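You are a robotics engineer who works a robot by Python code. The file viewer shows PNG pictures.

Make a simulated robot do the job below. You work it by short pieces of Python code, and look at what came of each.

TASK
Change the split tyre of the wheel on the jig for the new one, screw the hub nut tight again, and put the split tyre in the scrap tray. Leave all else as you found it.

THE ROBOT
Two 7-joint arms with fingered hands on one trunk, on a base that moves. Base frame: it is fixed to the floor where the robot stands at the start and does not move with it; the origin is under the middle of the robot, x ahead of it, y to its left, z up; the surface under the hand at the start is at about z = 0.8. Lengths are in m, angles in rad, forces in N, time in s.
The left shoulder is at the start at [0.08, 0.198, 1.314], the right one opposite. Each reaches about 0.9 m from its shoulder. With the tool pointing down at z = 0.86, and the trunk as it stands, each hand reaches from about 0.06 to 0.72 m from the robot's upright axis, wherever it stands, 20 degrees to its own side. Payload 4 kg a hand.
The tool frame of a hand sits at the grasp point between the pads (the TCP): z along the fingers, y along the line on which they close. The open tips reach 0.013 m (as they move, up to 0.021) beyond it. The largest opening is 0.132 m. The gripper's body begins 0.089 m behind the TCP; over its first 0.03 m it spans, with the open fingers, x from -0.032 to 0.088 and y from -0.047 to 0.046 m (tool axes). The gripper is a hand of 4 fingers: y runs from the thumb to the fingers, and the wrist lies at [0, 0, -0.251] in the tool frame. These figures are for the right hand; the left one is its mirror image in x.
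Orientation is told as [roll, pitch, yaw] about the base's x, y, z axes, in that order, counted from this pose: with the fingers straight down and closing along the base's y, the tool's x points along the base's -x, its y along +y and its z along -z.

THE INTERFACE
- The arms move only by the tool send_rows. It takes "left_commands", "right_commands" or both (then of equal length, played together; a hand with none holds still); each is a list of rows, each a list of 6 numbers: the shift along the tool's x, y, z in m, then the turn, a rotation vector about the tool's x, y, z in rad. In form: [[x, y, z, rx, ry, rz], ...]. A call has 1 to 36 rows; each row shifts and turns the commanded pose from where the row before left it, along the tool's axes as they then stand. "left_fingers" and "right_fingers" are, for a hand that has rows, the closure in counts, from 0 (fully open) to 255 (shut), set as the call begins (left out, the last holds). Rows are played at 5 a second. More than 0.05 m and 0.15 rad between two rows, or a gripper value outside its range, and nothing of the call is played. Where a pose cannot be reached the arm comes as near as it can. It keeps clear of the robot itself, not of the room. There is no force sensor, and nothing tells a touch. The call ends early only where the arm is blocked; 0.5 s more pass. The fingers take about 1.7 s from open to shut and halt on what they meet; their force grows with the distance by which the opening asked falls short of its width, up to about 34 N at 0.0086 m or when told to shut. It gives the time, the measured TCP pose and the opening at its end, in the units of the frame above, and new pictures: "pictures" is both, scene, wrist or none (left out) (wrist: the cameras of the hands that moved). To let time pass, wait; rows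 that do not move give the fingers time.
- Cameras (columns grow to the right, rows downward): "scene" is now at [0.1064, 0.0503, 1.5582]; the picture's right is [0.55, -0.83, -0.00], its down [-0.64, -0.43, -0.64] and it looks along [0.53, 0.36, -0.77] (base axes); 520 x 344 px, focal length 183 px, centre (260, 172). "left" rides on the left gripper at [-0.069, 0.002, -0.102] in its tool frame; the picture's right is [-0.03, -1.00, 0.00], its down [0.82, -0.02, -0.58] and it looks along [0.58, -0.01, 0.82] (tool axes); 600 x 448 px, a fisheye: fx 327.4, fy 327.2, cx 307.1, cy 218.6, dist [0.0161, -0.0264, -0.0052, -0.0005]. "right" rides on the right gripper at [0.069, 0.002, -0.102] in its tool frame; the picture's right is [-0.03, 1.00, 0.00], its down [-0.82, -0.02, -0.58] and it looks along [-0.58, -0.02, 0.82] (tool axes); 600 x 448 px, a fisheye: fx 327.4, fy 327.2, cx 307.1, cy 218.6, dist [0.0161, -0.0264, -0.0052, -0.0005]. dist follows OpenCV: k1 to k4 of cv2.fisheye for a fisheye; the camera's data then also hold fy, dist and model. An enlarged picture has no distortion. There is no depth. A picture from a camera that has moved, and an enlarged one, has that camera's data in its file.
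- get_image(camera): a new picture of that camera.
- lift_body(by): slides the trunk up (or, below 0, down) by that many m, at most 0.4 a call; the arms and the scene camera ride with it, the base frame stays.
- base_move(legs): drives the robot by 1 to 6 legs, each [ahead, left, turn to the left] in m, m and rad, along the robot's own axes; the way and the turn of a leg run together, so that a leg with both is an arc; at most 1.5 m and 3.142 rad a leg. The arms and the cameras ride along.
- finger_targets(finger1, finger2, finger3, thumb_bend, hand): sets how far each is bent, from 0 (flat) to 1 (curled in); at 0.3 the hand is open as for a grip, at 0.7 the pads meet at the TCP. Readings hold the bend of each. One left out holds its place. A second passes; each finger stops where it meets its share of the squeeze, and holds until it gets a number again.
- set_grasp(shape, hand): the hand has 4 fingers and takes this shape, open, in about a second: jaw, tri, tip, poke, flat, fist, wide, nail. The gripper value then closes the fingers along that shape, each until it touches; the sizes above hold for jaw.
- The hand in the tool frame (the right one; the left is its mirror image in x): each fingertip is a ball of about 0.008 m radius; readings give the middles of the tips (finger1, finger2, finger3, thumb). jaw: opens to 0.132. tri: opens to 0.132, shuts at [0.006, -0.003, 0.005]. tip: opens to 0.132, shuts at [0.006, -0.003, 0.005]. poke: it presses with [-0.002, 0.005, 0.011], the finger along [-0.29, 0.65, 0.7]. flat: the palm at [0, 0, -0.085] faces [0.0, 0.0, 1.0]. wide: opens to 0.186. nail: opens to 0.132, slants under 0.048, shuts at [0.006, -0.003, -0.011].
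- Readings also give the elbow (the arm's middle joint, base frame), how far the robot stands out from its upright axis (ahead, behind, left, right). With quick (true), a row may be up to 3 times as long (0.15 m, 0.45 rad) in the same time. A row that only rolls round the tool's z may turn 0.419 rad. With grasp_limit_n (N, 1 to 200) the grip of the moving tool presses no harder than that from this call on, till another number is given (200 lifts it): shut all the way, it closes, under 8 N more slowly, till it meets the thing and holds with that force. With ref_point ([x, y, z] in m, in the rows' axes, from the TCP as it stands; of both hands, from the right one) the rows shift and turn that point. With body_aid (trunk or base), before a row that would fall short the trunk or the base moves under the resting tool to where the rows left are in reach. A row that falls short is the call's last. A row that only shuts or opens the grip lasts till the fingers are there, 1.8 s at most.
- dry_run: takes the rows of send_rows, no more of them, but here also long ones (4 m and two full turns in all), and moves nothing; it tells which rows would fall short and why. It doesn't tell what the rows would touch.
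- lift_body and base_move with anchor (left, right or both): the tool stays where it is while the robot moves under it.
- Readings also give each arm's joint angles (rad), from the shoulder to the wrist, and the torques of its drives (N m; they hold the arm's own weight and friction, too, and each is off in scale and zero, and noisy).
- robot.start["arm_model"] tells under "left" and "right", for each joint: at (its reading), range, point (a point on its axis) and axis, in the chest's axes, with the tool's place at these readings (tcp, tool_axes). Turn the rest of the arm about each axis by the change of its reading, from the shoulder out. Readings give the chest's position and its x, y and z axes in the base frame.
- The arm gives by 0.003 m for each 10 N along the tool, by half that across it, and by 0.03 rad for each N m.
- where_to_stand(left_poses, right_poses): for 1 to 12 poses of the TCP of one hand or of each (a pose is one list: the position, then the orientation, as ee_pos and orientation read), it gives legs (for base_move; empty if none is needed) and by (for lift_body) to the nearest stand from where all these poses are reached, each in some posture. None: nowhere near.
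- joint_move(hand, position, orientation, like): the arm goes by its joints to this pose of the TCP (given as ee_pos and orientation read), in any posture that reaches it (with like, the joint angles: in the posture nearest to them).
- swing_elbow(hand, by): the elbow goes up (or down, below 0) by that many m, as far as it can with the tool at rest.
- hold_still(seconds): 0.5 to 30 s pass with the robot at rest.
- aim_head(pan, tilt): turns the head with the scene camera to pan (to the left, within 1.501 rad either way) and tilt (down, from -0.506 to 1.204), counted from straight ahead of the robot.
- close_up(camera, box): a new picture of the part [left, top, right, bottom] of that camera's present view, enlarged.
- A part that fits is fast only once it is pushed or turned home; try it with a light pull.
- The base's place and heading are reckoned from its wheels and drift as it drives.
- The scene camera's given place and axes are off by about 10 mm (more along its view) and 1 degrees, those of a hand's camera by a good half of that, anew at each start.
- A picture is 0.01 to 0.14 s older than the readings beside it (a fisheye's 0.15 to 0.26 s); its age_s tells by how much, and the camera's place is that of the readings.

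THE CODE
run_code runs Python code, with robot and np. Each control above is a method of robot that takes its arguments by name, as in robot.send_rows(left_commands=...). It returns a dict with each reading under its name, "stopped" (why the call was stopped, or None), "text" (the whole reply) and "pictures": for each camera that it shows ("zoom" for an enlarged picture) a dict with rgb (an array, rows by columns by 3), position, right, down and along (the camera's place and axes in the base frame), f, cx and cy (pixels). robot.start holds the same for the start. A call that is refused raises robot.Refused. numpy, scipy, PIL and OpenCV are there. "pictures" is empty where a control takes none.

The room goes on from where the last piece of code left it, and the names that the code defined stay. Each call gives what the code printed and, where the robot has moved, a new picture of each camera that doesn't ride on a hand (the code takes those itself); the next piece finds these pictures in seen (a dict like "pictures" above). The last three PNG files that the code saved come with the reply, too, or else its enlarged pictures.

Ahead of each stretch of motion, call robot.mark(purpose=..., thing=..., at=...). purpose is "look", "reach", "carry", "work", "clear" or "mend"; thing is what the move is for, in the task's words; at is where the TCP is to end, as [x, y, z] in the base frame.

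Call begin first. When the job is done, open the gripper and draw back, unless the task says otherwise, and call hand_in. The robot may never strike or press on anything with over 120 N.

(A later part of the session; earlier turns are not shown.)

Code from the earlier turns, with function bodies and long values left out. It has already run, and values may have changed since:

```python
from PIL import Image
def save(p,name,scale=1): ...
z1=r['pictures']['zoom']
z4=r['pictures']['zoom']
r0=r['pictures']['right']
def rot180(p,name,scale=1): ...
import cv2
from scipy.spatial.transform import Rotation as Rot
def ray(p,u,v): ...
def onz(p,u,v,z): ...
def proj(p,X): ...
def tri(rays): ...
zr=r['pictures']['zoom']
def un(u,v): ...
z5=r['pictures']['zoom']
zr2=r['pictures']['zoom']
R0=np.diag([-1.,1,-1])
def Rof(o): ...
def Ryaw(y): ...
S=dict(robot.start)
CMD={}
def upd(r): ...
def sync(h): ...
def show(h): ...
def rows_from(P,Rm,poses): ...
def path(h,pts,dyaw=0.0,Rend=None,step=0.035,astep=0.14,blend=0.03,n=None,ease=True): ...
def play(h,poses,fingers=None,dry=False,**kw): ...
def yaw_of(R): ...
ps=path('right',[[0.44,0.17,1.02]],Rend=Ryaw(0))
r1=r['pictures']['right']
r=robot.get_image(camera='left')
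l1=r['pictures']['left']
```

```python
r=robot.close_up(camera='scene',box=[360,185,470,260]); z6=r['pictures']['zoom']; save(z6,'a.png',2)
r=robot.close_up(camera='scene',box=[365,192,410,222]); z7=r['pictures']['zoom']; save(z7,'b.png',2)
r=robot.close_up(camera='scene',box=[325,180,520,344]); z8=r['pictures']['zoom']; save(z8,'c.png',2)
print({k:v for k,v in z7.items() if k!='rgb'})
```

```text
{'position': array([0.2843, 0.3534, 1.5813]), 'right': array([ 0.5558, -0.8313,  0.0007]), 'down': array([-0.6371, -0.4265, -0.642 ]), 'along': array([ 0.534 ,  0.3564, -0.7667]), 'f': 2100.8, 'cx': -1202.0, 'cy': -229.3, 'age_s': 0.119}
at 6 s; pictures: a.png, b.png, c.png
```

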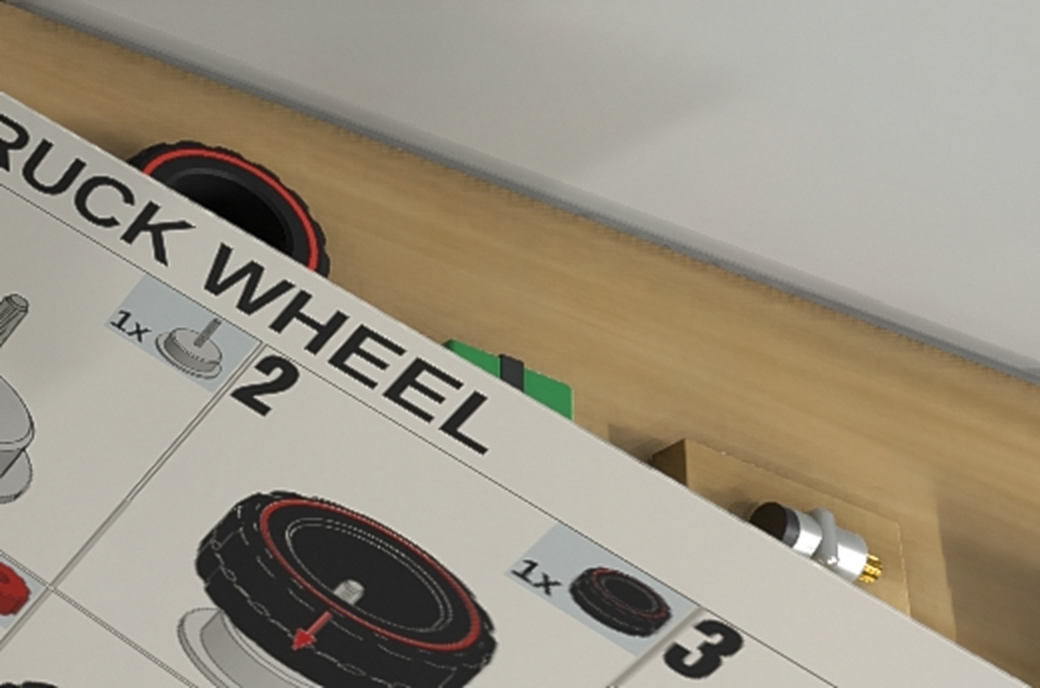

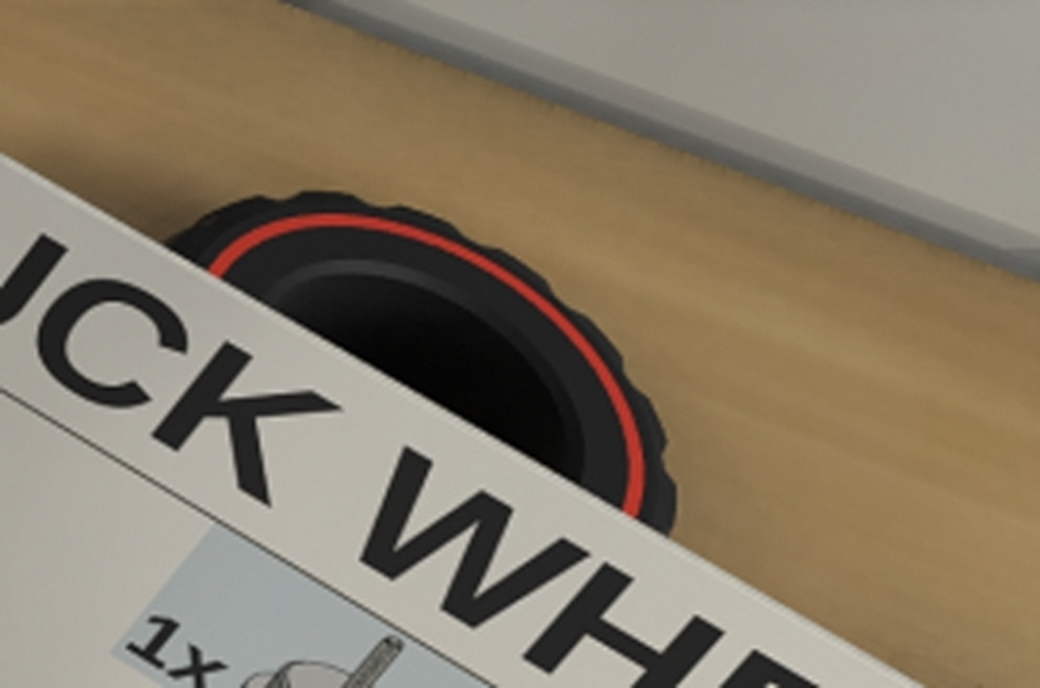

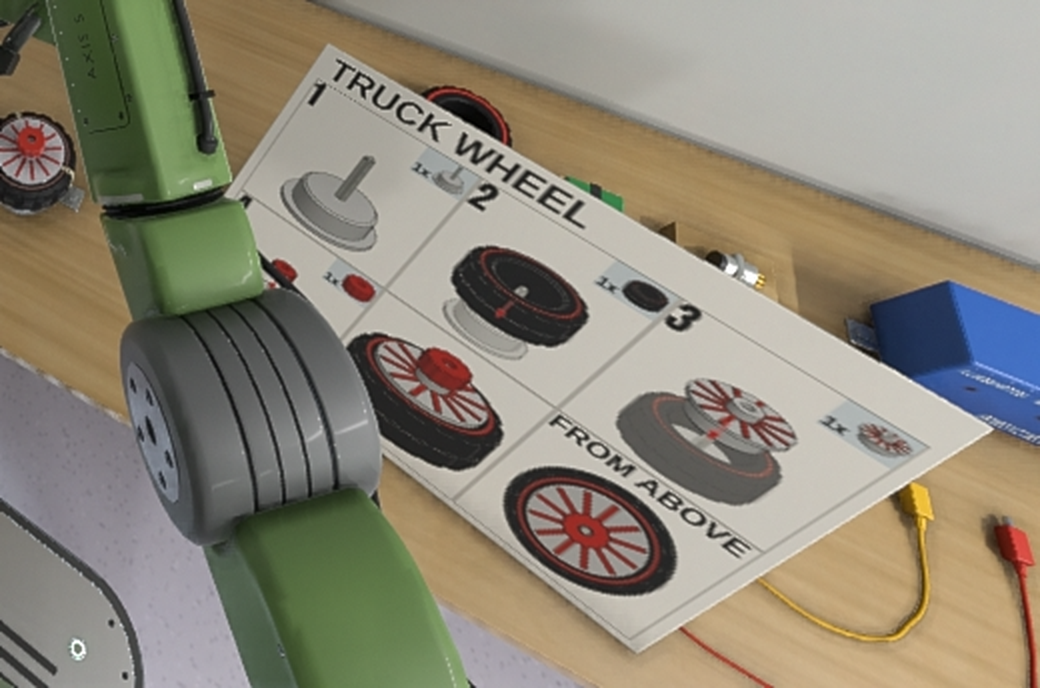

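```python
from scipy.optimize import least_squares
def fitcircle(P):
    P=np.array(P)[:,:2]; A=np.c_[2*P,np.ones(len(P))]; b=(P**2).sum(1); s=np.linalg.lstsq(A,b,rcond=None)[0]
    c=s[:2]; R=np.sqrt(s[2]+c@c); return c,R,np.std(np.linalg.norm(P-c,axis=1))
ring=[(215,270),(260,233),(330,219),(400,229),(480,262),(550,315),(605,385),(633,450),(631,510)]
for z in (0.83,0.84,0.85): print(z,fitcircle([onz(z7,u/2,v/2,z) for u,v in ring]))
print('wall/table back',[onz(z6,u/2,v/2,0.8) for u,v in [(0,5),(520,200),(1039,392)]])
r=robot.close_up(camera='right',box=[0,60,200,410]); zs=r['pictures']['zoom']; save(zs,'a.png',1.5)
print('sheet TL',tri([ray(z8,330/2,44/2),ray(r1,86/1.5,590/1.5)]))
print('sheet BL',onz(r1,220/1.5,128/1.5,0.8),'back BL',onz(r1,246/1.5,343/1.5,0.8))
print('sheet TR',onz(z8,992/2,431/2,1.07),'BR',onz(z8,636/2,652/2,0.8))
print('back edge',[onz(r1,u/1.5,v/1.5,0.8) for u,v in [(260,503),(450,505),(690,480)]])
print('green',onz(z6,445/2,343/2,0.85),onz(z6,572/2,387/2,0.85))
r=robot.close_up(camera='right',box=[245,35,390,175]); zj=r['pictures']['zoom']; save(zj,'b.png',1.5)
r=robot.close_up(camera='scene',box=[260,201,296,233]); z9=r['pictures']['zoom']; save(z9,'c.png',2)
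```

```text
0.83 (array([0.9354, 0.1125]), np.float64(0.040174101758648016), np.float64(0.00032619509726868))
0.84 (array([0.9268, 0.1157]), np.float64(0.03963937393008294), np.float64(0.00032185335499182124))
0.85 (array([0.9181, 0.1189]), np.float64(0.03910464610154226), np.float64(0.0003175116127148452))
wall/table back [array([1.0381, 0.237 , 0.8   ]), array([ 1.0613, -0.0231,  0.8   ]), array([ 1.0826, -0.2427,  0.8   ])]
sheet TL (array([0.7408, 0.2908, 1.0674]), [np.float64(0.003605081580415516), np.float64(0.0036050815804154175)])
sheet BL [0.602  0.3013 0.8   ] back BL [0.7892 0.2765 0.8   ]
sheet TR [ 0.6844 -0.1027  1.07  ] BR [ 0.5541 -0.0941  0.8   ]
back edge [array([1.0376, 0.2107, 0.8   ]), array([1.025 , 0.4476, 0.8   ]), array([1.0036, 0.7323, 0.8   ])]
green [0.9082 0.0221 0.85  ] [ 0.9166 -0.0285  0.85  ]
at 6 s; pictures: a.png, b.png, c.png
```

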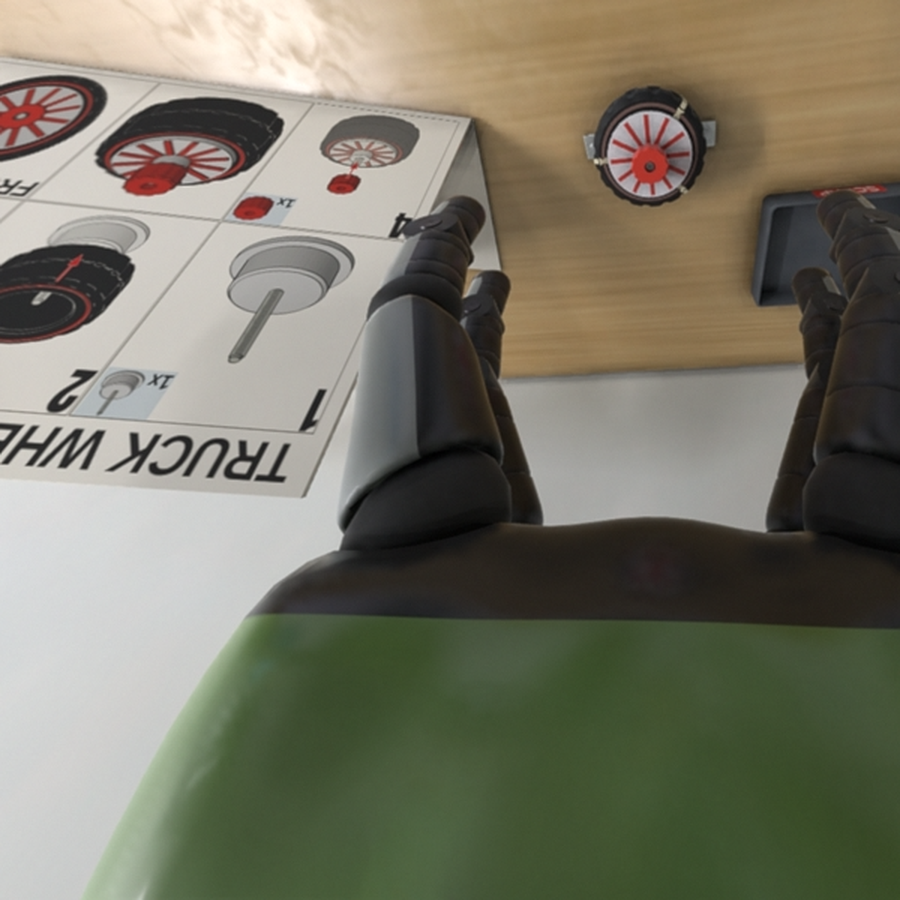

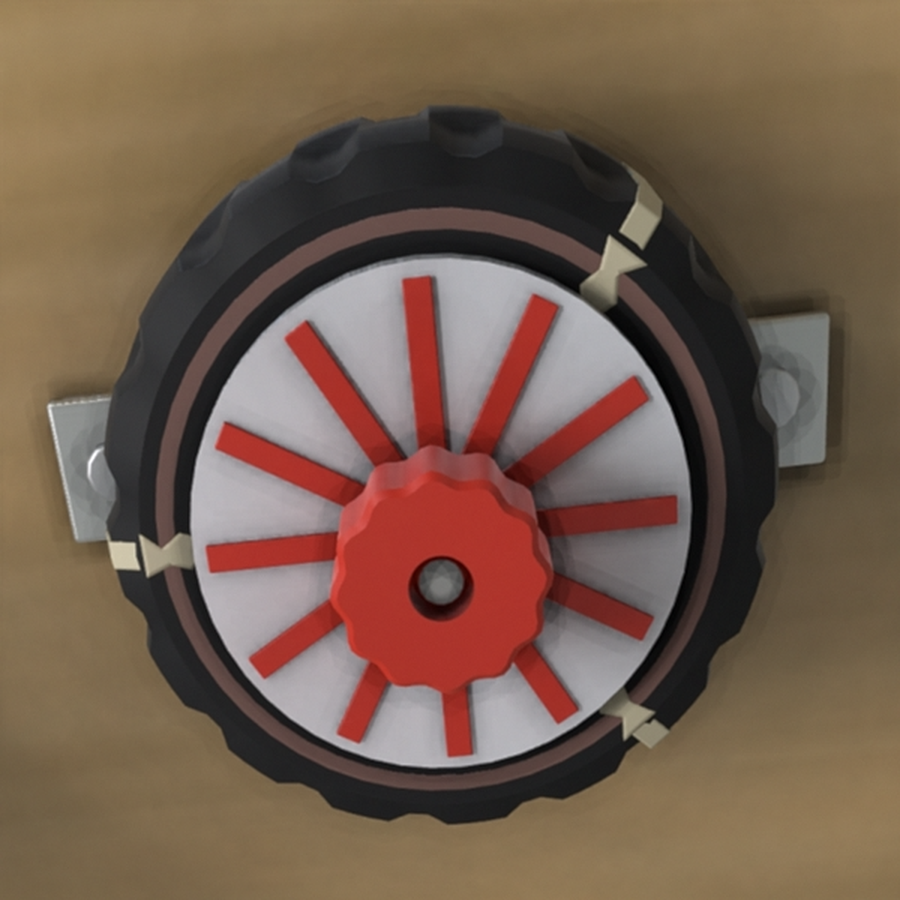

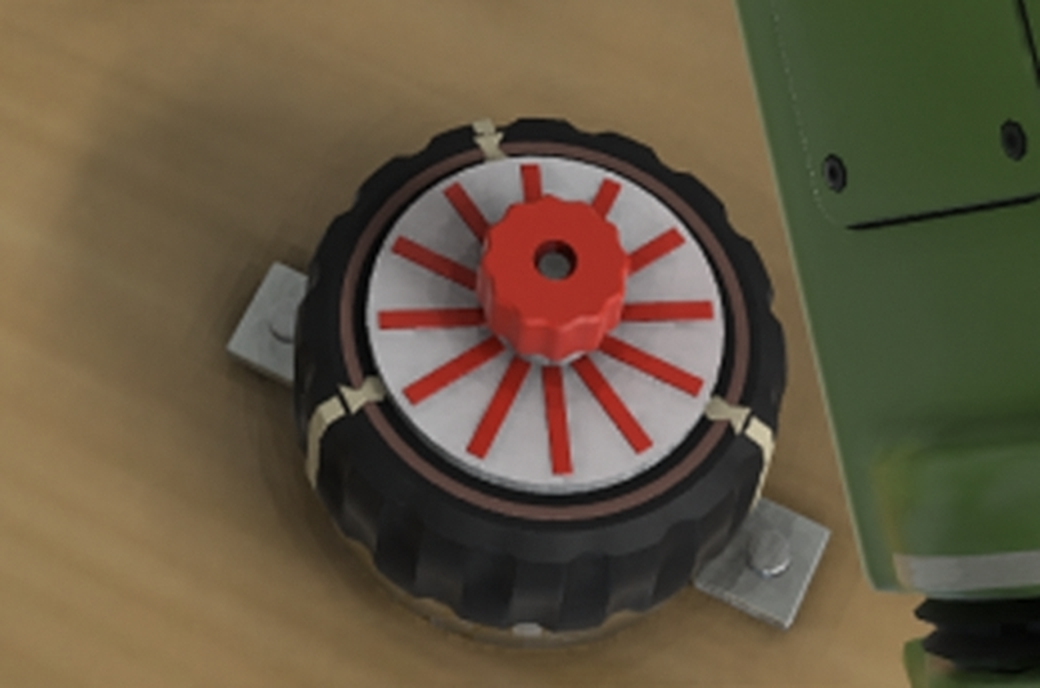

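```python
AM=robot.start['arm_model']
def fk(h,q,chest=None,axes=None):
    m=AM[h]; R=np.eye(3); t=np.zeros(3); pts=[]
    for i in range(7):
        p=np.array(m['point'][i]); a=np.array(m['axis'][i]); a=a/np.linalg.norm(a)
        pts.append(R@p+t)
        Ri=Rot.from_rotvec(a*(q[i]-m['at'][i])).as_matrix()
        t=t+R@(p-Ri@p); R=R@Ri
    pts.append(R@np.array(m['tcp'])+t); Rt=R@np.array(m['tool_axes']).T
    C=np.array(S['chest position'] if chest is None else chest); A=np.array(S['chest axes']).T if axes is None else axes
    return np.array(pts)@A.T+C, A@Rt
P,Rt=fk('right',S['right_joint angles']); print(P,Rt,S['right_ee_pos'],S['right_elbow'])
def ik(h,p,R,q0,chest=None,w=0.002):
    rg=np.array(AM[h]['range'])
    def f(q):
        P,Rt=fk(h,q,chest); return np.r_[P[-1]-p,0.2*Rot.from_matrix(R.T@Rt).as_rotvec(),w*(q-q0)]
    s=least_squares(f,np.clip(q0,rg[:,0]+1e-3,rg[:,1]-1e-3),bounds=(rg[:,0],rg[:,1])); return s.x,np.linalg.norm(s.fun[:6])
TL=np.array([0.741,0.291,1.07]);TR=np.array([0.68,-0.11,1.07])
def segd(a,b,c,d):
    A=a+np.linspace(0,1,30)[:,None]*(b-a);B=c+np.linspace(0,1,60)[:,None]*(d-c)
    return np.linalg.norm(A[:,None]-B[None],axis=2).min()
def clear(P): return min(segd(P[i],P[i+1],TL,TR) for i in range(1,7))
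q0=np.array(S['right_joint angles'])
for bx in (0.18,0.24,0.28,0.32):
  for cz in (1.33,1.38,1.42):
    ch=[bx,0.305,cz]
    q,e=ik('right',np.array([0.925,0.116,0.822]),Ryaw(0),q0,ch); P,_=fk('right',q,ch)
    print(bx,cz,q,round(e,4),'clear',round(clear(P),3),P[3],P[4])
print(robot.where_to_stand(right_poses=[[0.63,0.483,0.87,0,0,0],[0.925,0.116,0.822,0,0,0],[0.925,0.116,1.15,0,0,0]],left_poses=[[0.63,0.483,0.84,0,0,0],[0.755,0.70,0.83,0,0,0]])['text'])
```

```text
[[0.2573 0.1057 1.4362]
 [0.2573 0.1056 1.3362]
 [0.2906 0.1396 1.1751]
 [0.4106 0.2623 1.17  ]
 [0.483  0.3364 1.1807]
 [0.613  0.4698 1.2722]
 [0.6129 0.4696 1.2022]
 [0.6127 0.4694 1.0209]] [[-1.     -0.001  -0.0011]
 [-0.001   1.     -0.0014]
 [ 0.0011 -0.0014 -1.    ]] [0.6166, 0.4704, 1.0209] [0.4133, 0.2574, 1.1708]
0.18 1.33 [-0.0143  1.1745 -0.2095  0.3295  2.7682  1.331   1.2121] 0.0458 clear 0.05 [0.5706 0.1106 1.1997] [0.6547 0.1119 1.1384]
0.18 1.38 [-0.0143  1.0992 -0.2101  0.3295  2.8181  1.1831  1.2621] 0.0604 clear 0.058 [0.5598 0.1105 1.2264] [0.639  0.1116 1.1588]
0.18 1.42 [-0.0144  1.0401 -0.2105  0.3294  2.8553  1.0661  1.2994] 0.0744 clear 0.062 [0.5501 0.1103 1.2487] [0.6252 0.1114 1.1766]
0.24 1.33 [-0.0157  1.1556 -0.1994  0.3309  2.7101  1.4902  1.1553] 0.0087 clear 0.06 [0.6287 0.1111 1.1954] [0.7124 0.1124 1.1334]
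0.24 1.38 [-0.0158  1.0839 -0.2074  0.3299  2.7706  1.3243  1.2159] 0.0231 clear 0.072 [0.6176 0.1109 1.2221] [0.696  0.1121 1.1536]
0.24 1.42 [-0.0159  1.0233 -0.2091  0.3296  2.8153  1.1919  1.2607] 0.0369 clear 0.078 [0.6073 0.1107 1.244 ] [0.6813 0.1119 1.1707]
0.28 1.33 [-0.0169  0.6954  0.295   0.4803  2.5925  1.7727  1.0391] 0.0001 clear 0.024 [0.6249 0.1106 1.1396] [0.7184 0.1122 1.094 ]
0.28 1.38 [-0.017   0.9424 -0.0541  0.3619  2.7132  1.482   1.1597] 0.0005 clear 0.069 [0.646  0.111  1.2038] [0.7273 0.1124 1.1388]
0.28 1.42 [-0.0171  1.0064 -0.2042  0.3305  2.786   1.2798  1.2324] 0.0129 clear 0.088 [0.6447 0.111  1.2398] [0.7179 0.1123 1.1657]
0.32 1.33 [-0.0183  0.3998  0.5434  0.6373  2.5195  1.9251  0.9675] 0.0 clear 0.003 [0.6195 0.11   1.1063] [0.7175 0.1119 1.0712]
0.32 1.38 [-0.0184  0.4901  0.3826  0.5566  2.6173  1.7172  1.0653] 0.0001 clear 0.033 [0.6279 0.1102 1.152 ] [0.7195 0.1119 1.1025]
0.32 1.42 [-0.0185  0.6305  0.1869  0.4594  2.6995  1.5179  1.1474] 0.0001 clear 0.064 [0.6432 0.1105 1.1962] [0.7262 0.1121 1.1334]
legs: [[0.15, 0.0, 0.0]]
by: 0.0
at 6 s; pictures: scene
```

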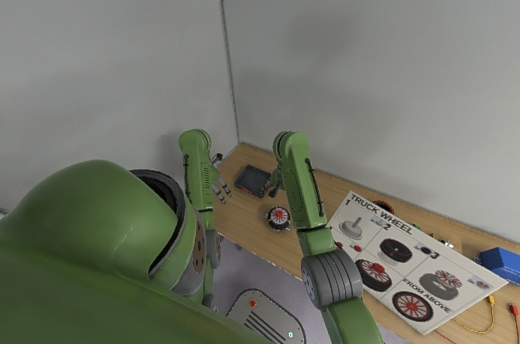

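```python
r=robot.close_up(camera='left',box=[340,150,560,400]); zc=r['pictures']['zoom']; rot180(zc,'a.png',1.5)
r=robot.close_up(camera='scene',box=[240,120,390,320]); za=r['pictures']['zoom']; 
def overlay(p,pts,name,scale=2,lines=True,col=(255,255,0)):
    im=cv2.resize(np.asarray(p['rgb']).astype(np.uint8),None,fx=scale,fy=scale,interpolation=cv2.INTER_CUBIC)
    for grp in pts:
        uv=(proj(p,grp)+0.5)*scale-0.5
        for i,a in enumerate(uv):
            cv2.circle(im,(int(round(a[0])),int(round(a[1]))),2,col,-1)
            if lines and i: cv2.line(im,tuple(int(round(x)) for x in uv[i-1]),tuple(int(round(x)) for x in a),col,1)
    Image.fromarray(im).save(name)
P,_=fk('right',S['right_joint angles']); PL,_=fk('left',S['left_joint angles'])
overlay(za,[P,PL],'b.png',2.5); print(za['f'],[(p-za['position'])@za['along'] for p in P])
print([onz(l1,u/1.5,v/1.5,0.8) for u,v in [(238,290),(545,268),(890,259)]])
```

```text
315.1 [np.float64(0.008546508737999952), np.float64(0.08517717408590365), np.float64(0.23860516726105382), np.float64(0.3503251190498806), np.float64(0.4071854100193631), np.float64(0.45396424759247617), np.float64(0.5075640719806108), np.float64(0.6463841269129711)]
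[array([0.4223, 0.8899, 0.8   ]), array([0.4423, 0.6804, 0.8   ]), array([0.4745, 0.3702, 0.8   ])]
at 6 s; pictures: a.png, b.png
```

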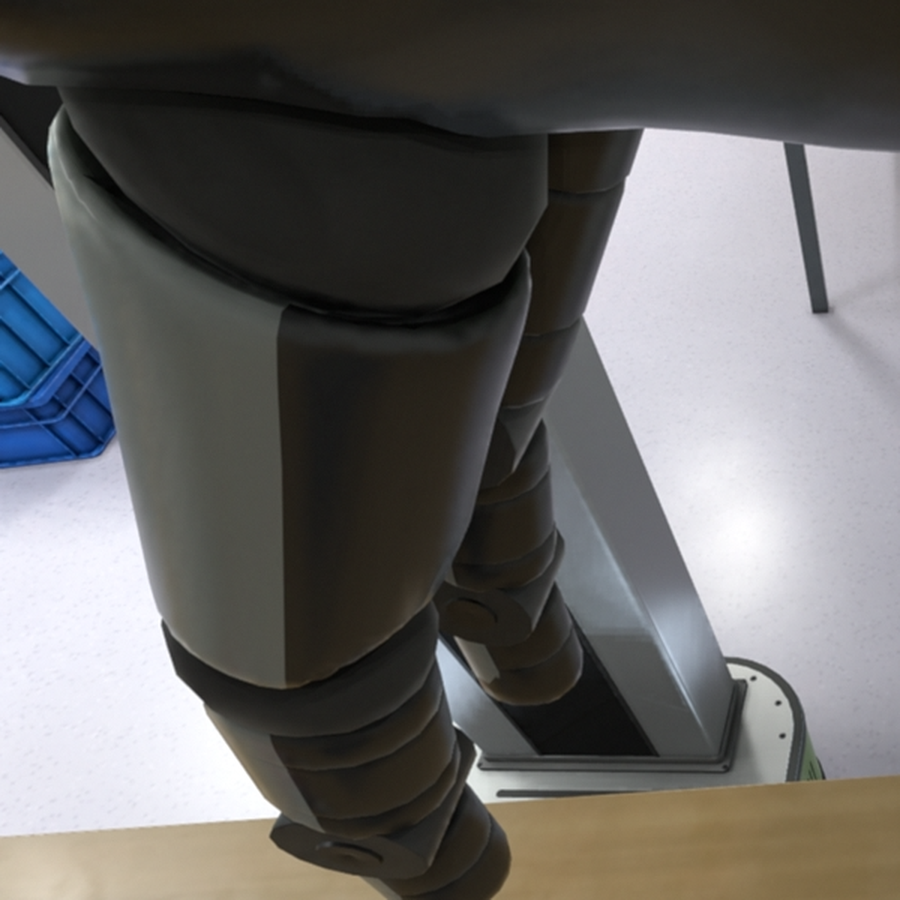

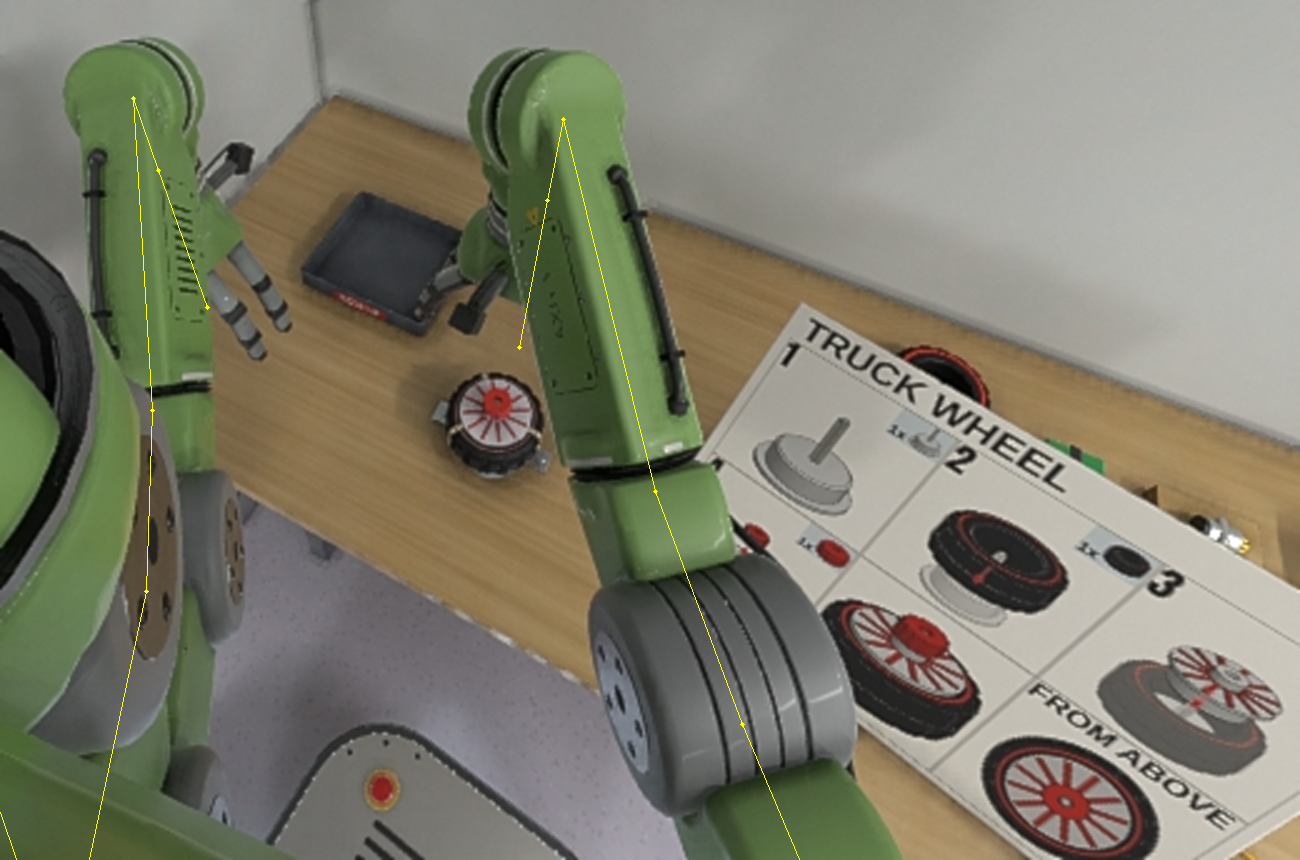

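```python
def ik_up(h,p,R,q0,chest,q3=None):
    rg=np.array(AM[h]['range'])
    def f(q):
        P,Rt=fk(h,q,chest); return np.r_[P[-1]-p,0.2*Rot.from_matrix(R.T@Rt).as_rotvec(),0.003*(1.6-P[4][2])]
    s=least_squares(f,np.clip(q0,rg[:,0]+1e-3,rg[:,1]-1e-3),bounds=(rg[:,0],rg[:,1]),xtol=1e-12,ftol=1e-14,gtol=1e-14); return s.x,np.linalg.norm(s.fun[:6])
for bx in (0.30,0.32,0.34,0.36):
  for cz in (1.39,1.425):
    ch=[bx,0.305,cz]; T=np.array([0.925,0.116,0.828])
    q,e=ik('right',T,Ryaw(0),q0,ch); P,_=fk('right',q,ch)
    q2,e2=ik_up('right',T,Ryaw(0),np.array([0,1.1,-0.3,0.3,2.7,1.3,1.2]),ch); P2,_=fk('right',q2,ch)
    print(bx,cz,q,round(e,4),'clear',round(clear(P),3),'| up',q2,round(e2,4),round(clear(P2),3))
ch=[0.32,0.305,1.42]
for h,T in [('right',[0.63,0.483,0.88]),('right',[0.53,0.42,0.81]),('left',[0.63,0.483,0.84]),('left',[0.63,0.483,0.95]),('left',[0.755,0.70,0.83])]:
    q,e=ik(h,np.array(T),Ryaw(0),np.array(S[h+'_joint angles']),ch); P,_=fk(h,q,ch); print(h,T,q,round(e,4),P[2],P[3],round(clear(P),3))
```

```text
0.3 1.39 [-0.0177  0.6747  0.2141  0.4606  2.6621  1.6116  1.1093] 0.0001 clear 0.055 | up [-0.0176  1.3742 -0.4538  0.0349  2.8383  1.1215  1.2847] 0.0004 0.129
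0.3 1.425 [-0.0177  0.9418 -0.1344  0.3449  2.7594  1.3563  1.2065] 0.0011 clear 0.094 | up [-0.0177  1.0088 -0.2117  0.3249  2.7723  1.3199  1.2191] 0.0008 0.099
0.32 1.39 [-0.0184  0.5003  0.3674  0.548   2.6252  1.699   1.0732] 0.0001 clear 0.042 | up [-0.0183  1.3667 -0.4538  0.0349  2.8244  1.165   1.2715] 0.0121 0.137
0.32 1.425 [-0.0185  0.6256  0.1933  0.4624  2.6972  1.5237  1.1451] 0.0001 clear 0.069 | up [-0.0184  1.3019 -0.4429  0.0349  2.8621  1.0456  1.3091] 0.0 0.139
0.34 1.39 [-0.0192  0.3626  0.4738  0.6274  2.5966  1.7637  1.0454] 0.0 clear 0.032 | up [-0.0191  1.3582 -0.4538  0.0349  2.8105  1.2076  1.2583] 0.0235 0.145
0.34 1.425 [-0.0192  0.4521  0.3426  0.551   2.6639  1.6072  1.1126] 0.0001 clear 0.056 | up [-0.0192  1.3011 -0.4538  0.0349  2.8514  1.0801  1.2992] 0.011 0.148
0.36 1.39 [-0.02    0.2437  0.5554  0.7028  2.5727  1.8156  1.0224] 0.0 clear 0.024 | up [-0.0199  1.3489 -0.4538  0.0349  2.7967  1.2492  1.2452] 0.0348 0.153
0.36 1.425 [-0.0201  0.316   0.4446  0.6313  2.6386  1.6677  1.0883] 0.0 clear 0.047 | up [-0.02    1.2917 -0.4538  0.0349  2.8391  1.1193  1.2876] 0.0223 0.156
right [0.63, 0.483, 0.88] [-1.0167  0.0232  0.6462  0.9813  2.4667  2.0259  1.9131] 0.0 [0.3992 0.109  1.2525] [0.4688 0.2216 1.1431] 0.202
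right [0.53, 0.42, 0.81] [-1.1699 -0.3023  0.6315  1.1916  2.5609  1.8406  2.1604] 0.0001 [0.3777 0.0597 1.2601] [0.4122 0.1409 1.1128] 0.245
left [0.63, 0.483, 0.84] [ 0.2275 -0.0534 -0.2086  2.0748  1.9765  2.8623  3.002 ] 0.0908 [0.3879 0.4988 1.2523] [0.3796 0.4966 1.0807] 0.275
left [0.63, 0.483, 0.95] [ 0.2524 -0.3625  0.1386  2.2714  1.998   2.8623  3.002 ] 0.068 [0.3389 0.4859 1.2629] [0.337  0.4851 1.0912] 0.275
left [0.755, 0.7, 0.83] [ 0.6066  0.3795 -0.2087  1.5431  2.3161  2.3864  3.002 ] 0.071 [0.4477 0.5364 1.264 ] [0.5004 0.5728 1.1046] 0.37
at 6 s; pictures: none, as the robot has not moved
```

```python
robot.mark(purpose='reach',thing='hub nut',at=[0.617,0.47,1.02])
r=upd(robot.lift_body(by=0.085,anchor='right')); print(r['stopped'],S['chest position'])
r=upd(robot.base_move(legs=[[0.135,0,0]],anchor='right')); print(r['text'])
sync('left');sync('right')
r=robot.close_up(camera='right',box=[245,35,390,175]); zj2=r['pictures']['zoom']; save(zj2,'b.png',1.5)
r=robot.get_image(camera='left'); l2=r['pictures']['left']; save(l2,'c.png',1.5)
```

```text
None [0.1811, 0.304, 1.3718]
time: 12.6
left_ee_pos: [0.653, 0.7392, 1.0283]
left_orientation: [-0.003, 0.001, 0.005]
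left_finger_gap: 0.1319
left_shape: jaw
left_bend: [0.3, 0.3, 0.3, 0.3]
left_fingertips: [[-0.0181, 0.0743, 0.0046], [0.0179, 0.0742, 0.0055], [0.018, -0.0738, 0.0056], [-0.0176, -0.0739, 0.005]]
left_joint angles: [0.738, -0.595, 1.588, 1.056, 1.885, 2.819, 2.717]
left_joint torques: [0.8, 6.96, 12.88, 6.17, -0.11, -0.09, -0.09]
left_elbow: [0.4397, 0.545, 1.1714]
right_ee_pos: [0.612, 0.4694, 1.0196]
right_orientation: [-0.002, 0.002, 0.003]
right_finger_gap: 0.1321
right_shape: jaw
right_bend: [0.3, 0.3, 0.3, 0.3]
right_fingertips: [[0.0176, 0.074, 0.0059], [-0.0181, 0.074, 0.0054], [-0.0179, -0.0728, 0.0054], [0.0184, -0.0737, 0.0045]]
right_joint angles: [-1.025, -0.162, 1.257, 0.958, 1.873, 2.833, 1.326]
right_joint torques: [2.31, 15.87, 7.27, 4.49, 0.06, -0.05, 0.46]
right_elbow: [0.4656, 0.2208, 1.1643]
trunk travel left (down, up): [-0.782, 0.058]
robot x, y, heading: [0.3134, 0.3022, 0.004]
stands out: [0.437, 0.275, 0.52, 0.303]
chest position: [0.3129, 0.3033, 1.3725]
chest axes: [[1.0, 0.0043, -0.0006], [-0.0043, 1.0, -0.0014], [0.0006, 0.0014, 1.0]]
head pan, tilt: [0.588, 0.871]
at 13 s; pictures: scene, b.png, c.png
```

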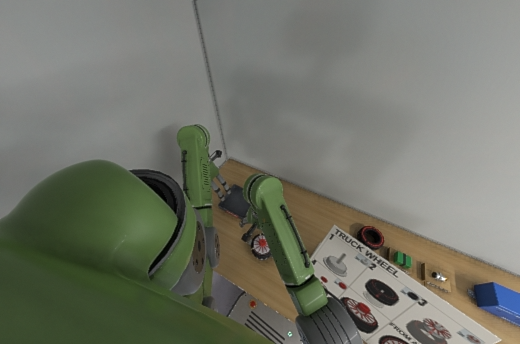

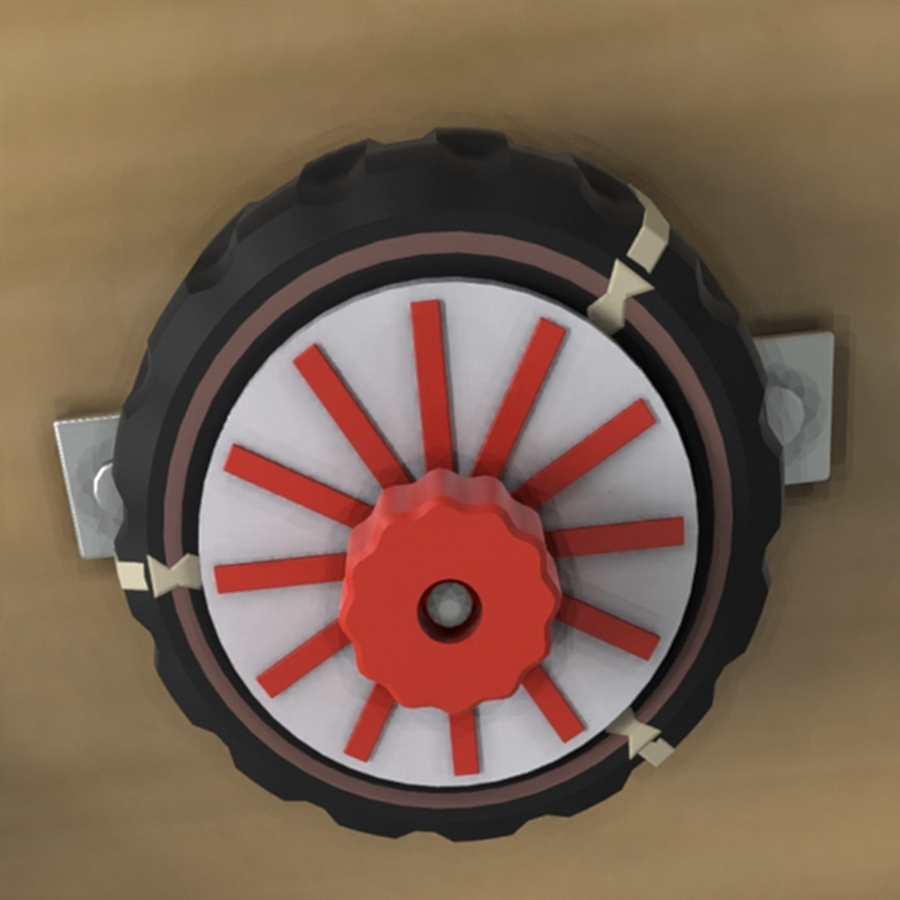

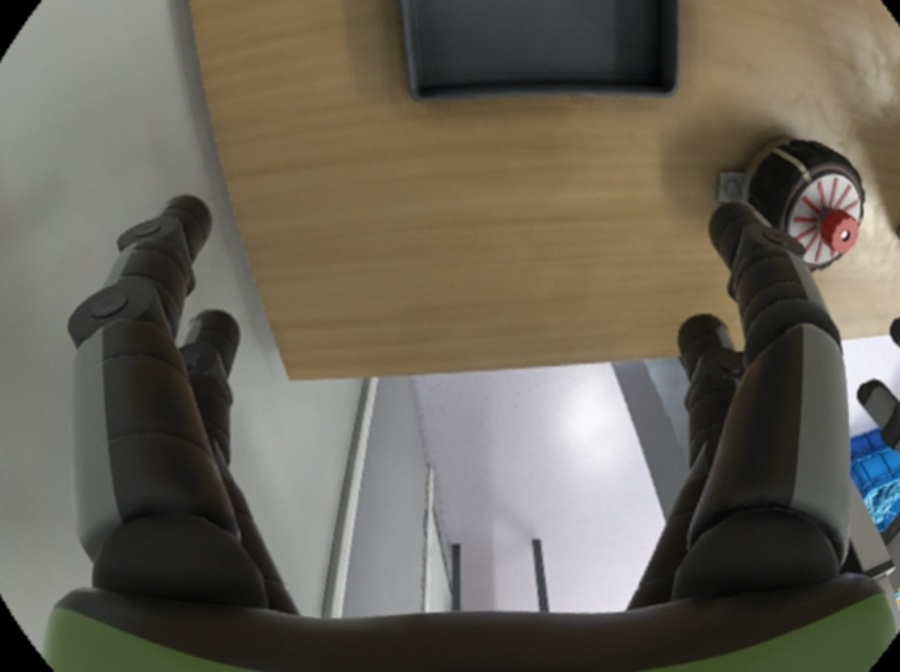

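```python
r=robot.close_up(camera='scene',box=[350,215,425,275]); zt=r['pictures']['zoom']; save(zt,'a.png',2)
r=robot.close_up(camera='left',box=[490,85,590,185]); zl=r['pictures']['zoom']; save(zl,'b.png',1.5)
r=robot.close_up(camera='scene',box=[244,230,280,264]); z10=r['pictures']['zoom']; save(z10,'c.png',2)
for p in (zj2,zl,z10): print({k:v for k,v in p.items() if k!='rgb'})
```

```text
{'position': array([0.5443, 0.4729, 1.122 ]), 'right': array([ 0.0208,  0.9998, -0.0005]), 'down': array([ 0.8165, -0.0166,  0.5771]), 'along': array([ 0.577 , -0.0125, -0.8166]), 'f': 1179.1, 'cx': 255.6, 'cy': 757.9, 'age_s': 0.218}
{'position': array([0.7209, 0.7414, 1.1294]), 'right': array([ 0.0308, -0.9996,  0.0006]), 'down': array([-0.8157, -0.0248,  0.5779]), 'along': array([-0.5776, -0.0183, -0.8161]), 'f': 872.6, 'cx': -546.4, 'cy': 620.7, 'age_s': 0.199}
{'position': array([0.415 , 0.352 , 1.6175]), 'right': array([ 0.5583, -0.8297,  0.0008]), 'down': array([-0.635 , -0.4279, -0.6432]), 'along': array([ 0.534 ,  0.3585, -0.7657]), 'f': 1853.6, 'cx': 239.8, 'cy': -586.8, 'age_s': 0.102}
at 13 s; pictures: a.png, b.png, c.png
```

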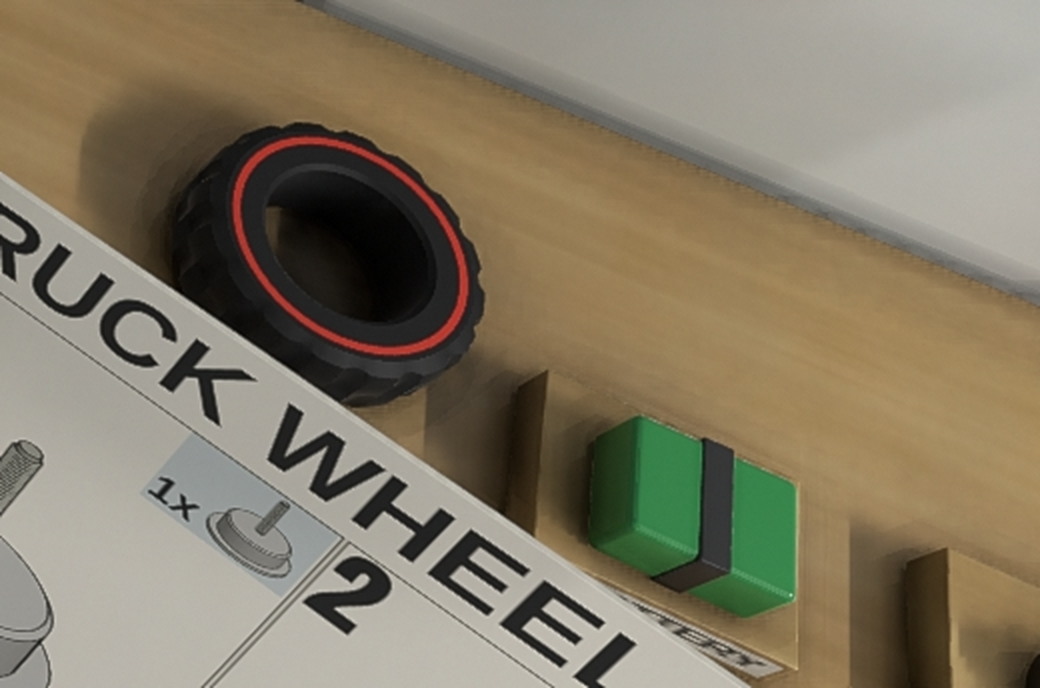

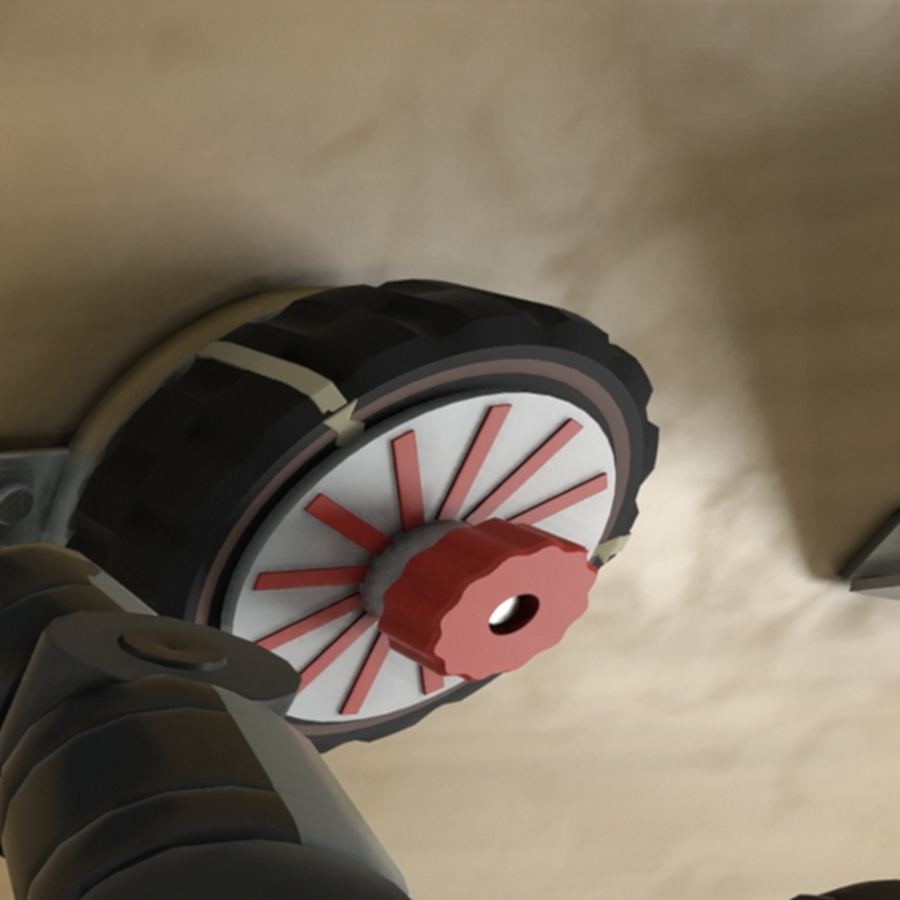

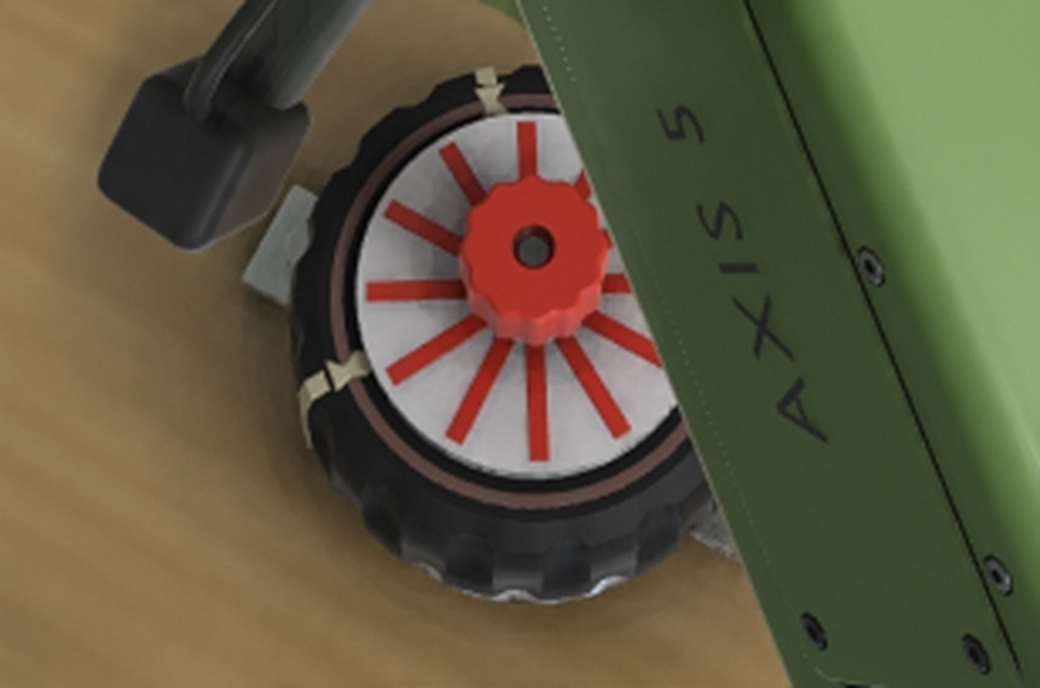

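```python
def px(u,v,s): return ((u+0.5)/s-0.5,(v+0.5)/s-0.5)
hole=[ray(zj2,*px(449.5,611,1.5)),ray(zl,*px(513,614,1.5)),ray(z10,*px(533,247,2))]
print('hole',tri(hole),tri(hole[:2]))
print('split far',tri([ray(zj2,*px(634,739,1.5)),ray(zl,*px(342,421,1.5)),ray(z10,*px(489,97,2))]))
print('split right',tri([ray(zj2,*px(172,574,1.5)),ray(zl,*px(608,550,1.5))]))
spR=[(426,301),(554,321),(649,409),(683,531),(654,648),(574,736),(467,775),(356,757),(265,687),(216,579),(230,456),(304,351)]
spL=[(500,405),(577,423),(606,481),(402,432),(312,503),(257,581),(351,712)]
for z in (0.855,0.86,0.865,0.87):
    print(z,fitcircle([onz(zj2,*px(u,v,1.5),z) for u,v in spR]),fitcircle([onz(zl,*px(u,v,1.5),z) for u,v in spL]))
nutR=[(450,497),(503,510),(544,550),(558,603),(545,659),(506,698),(453,711),(398,699),(359,661),(342,608),(355,553),(394,511)]
for z in (0.885,0.89,0.895): print('nut',z,fitcircle([onz(zj2,*px(u,v,1.5),z) for u,v in nutR]),onz(zj2,*px(449.5,611,1.5),z),onz(zl,*px(513,614,1.5),z))
ring=[(237,205),(246,168),(275,145),(315,139),(370,151),(425,190),(457,245),(464,290),(445,333),(395,351),(340,339),(285,303),(250,255)]
for z in (0.835,0.84,0.845): print('new',z,fitcircle([onz(zt,*px(u,v,2),z) for u,v in ring]))
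print('battery block',onz(zt,*px(548,371,2),0.82),onz(zt,*px(519,390,2),0.8),onz(zt,*px(800,668,2),0.82))
```

```text
hole (array([0.6293, 0.4812, 0.8858]), [np.float64(0.004827813060658276), np.float64(0.003474225704346925), np.float64(0.003227482679404254)]) (array([0.6285, 0.4783, 0.8827]), [np.float64(0.0034308577325585597), np.float64(0.0034308577325584616)])
split far (array([0.6583, 0.5109, 0.8591]), [np.float64(0.003758258797803515), np.float64(0.002941779678226714), np.float64(0.0026615857432942397)])
split right (array([0.6323, 0.4367, 0.854 ]), [np.float64(0.00408611238844598), np.float64(0.004086112388445969)])
0.855 (array([0.6263, 0.4807]), np.float64(0.035197200688470896), np.float64(0.00014372243183671316)) (array([0.6302, 0.4719]), np.float64(0.033788669424583875), np.float64(0.00024202107777312651))
0.86 (array([0.6248, 0.4806]), np.float64(0.034538077080064435), np.float64(0.00014103100052891725)) (array([0.6318, 0.4769]), np.float64(0.03317298667268229), np.float64(0.00023761107271169142))
0.865 (array([0.6232, 0.4804]), np.float64(0.03387895347167285), np.float64(0.00013833956922112755)) (array([0.6335, 0.4818]), np.float64(0.03255730392078171), np.float64(0.00023320106765020834))
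0.87 (array([0.6217, 0.4803]), np.float64(0.03321982986327531), np.float64(0.00013564813791331728)) (array([0.6351, 0.4867]), np.float64(0.03194162116887349), np.float64(0.0002287910625887643))
nut 0.885 (array([0.6242, 0.4801]), np.float64(0.014716323952917566), np.float64(0.0001841234905528499)) [0.6246 0.48   0.885 ] [0.6318 0.478  0.885 ]
nut 0.89 (array([0.6225, 0.48  ]), np.float64(0.014405852983412544), np.float64(0.00018023902872685738)) [0.6229 0.4799 0.89  ] [0.6336 0.4834 0.89  ]
nut 0.895 (array([0.6208, 0.4798]), np.float64(0.014095382013960168), np.float64(0.0001763545669008362)) [0.6212 0.4797 0.895 ] [0.6354 0.4888 0.895 ]
new 0.835 (array([0.9335, 0.1141]), np.float64(0.04031031366894012), np.float64(0.0005096008385107279))
new 0.84 (array([0.9302, 0.1156]), np.float64(0.04005273977967063), np.float64(0.0005063446031209048))
new 0.845 (array([0.9269, 0.1171]), np.float64(0.03979516589041236), np.float64(0.0005030883677310451))
battery block [0.9331 0.0378 0.82  ] [0.9325 0.0377 0.8   ] [ 0.8749 -0.0507  0.82  ]
at 13 s; pictures: none, as the robot has not moved
```

```python
def cnt(gap): return int(round(255*(1-gap/0.132)))
LOG=[]
def shot(cam,box,name=None,scale=1.5):
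    r=robot.close_up(camera=cam,box=box); p=r['pictures']['zoom']
    if cam!='scene':
        p['ee']=np.array(S[cam+'_ee_pos']); p['R']=Rof(S[cam+'_orientation']); p['tips']=np.array(S[cam+'_fingertips']); p['q']=S[cam+'_joint angles']; p['cmd']=CMD[cam]
    LOG.append(p)
    if name: save(p,name,scale)
    return p
for p in (zj2,): p['ee']=np.array(S['right_ee_pos']); p['R']=Rof(S['right_orientation']); p['cmd']=CMD['right']
zl['ee']=np.array(S['left_ee_pos']); zl['R']=Rof(S['left_orientation']); zl['cmd']=CMD['left']
zopen=shot('right',[100,60,520,330])
ps=path('right',[[0.626,0.481,0.925]],dyaw=-1.0,Rend=Ryaw(-1.0))
play('right',ps,dry=True)
robot.mark(purpose='reach',thing='hub nut',at=[0.626,0.481,0.925])
play('right',ps,fingers=cnt(0.042)); show('right')
zj3=shot('right',[190,50,430,290],'a.png')
zl3=shot('left',[480,85,600,225],'b.png')
save(zopen,'c.png',1.5)
```

```text
every row is in reach
right fingertips at the last pose, as now bent (base frame): [[0.68, 0.537, 0.92], [0.699, 0.507, 0.92], [0.575, 0.426, 0.92], [0.556, 0.457, 0.92]]
right t 15.0 stop None pos [0.6281, 0.4818, 0.9249] ori [-0.003, 0.0, -0.998] gap 0.0418
   q [-1.009, 0.051, 0.661, 1.216, 2.155, 2.503, 2.595] tau [1.74, 17.15, 6.9, 4.09, -0.17, 0.11, 0.46] bend [0.58, 0.58, 0.58, 0.57]
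   tips [[0.0186, 0.0283, 0.0049], [-0.0181, 0.027, 0.0045], [-0.0168, -0.0284, 0.0049], [0.0179, -0.0279, 0.0052]] elbow [0.4719, 0.2258, 1.101] chest [0.3137, 0.3026, 1.3749]
at 15 s; pictures: scene, a.png, b.png, c.png
```

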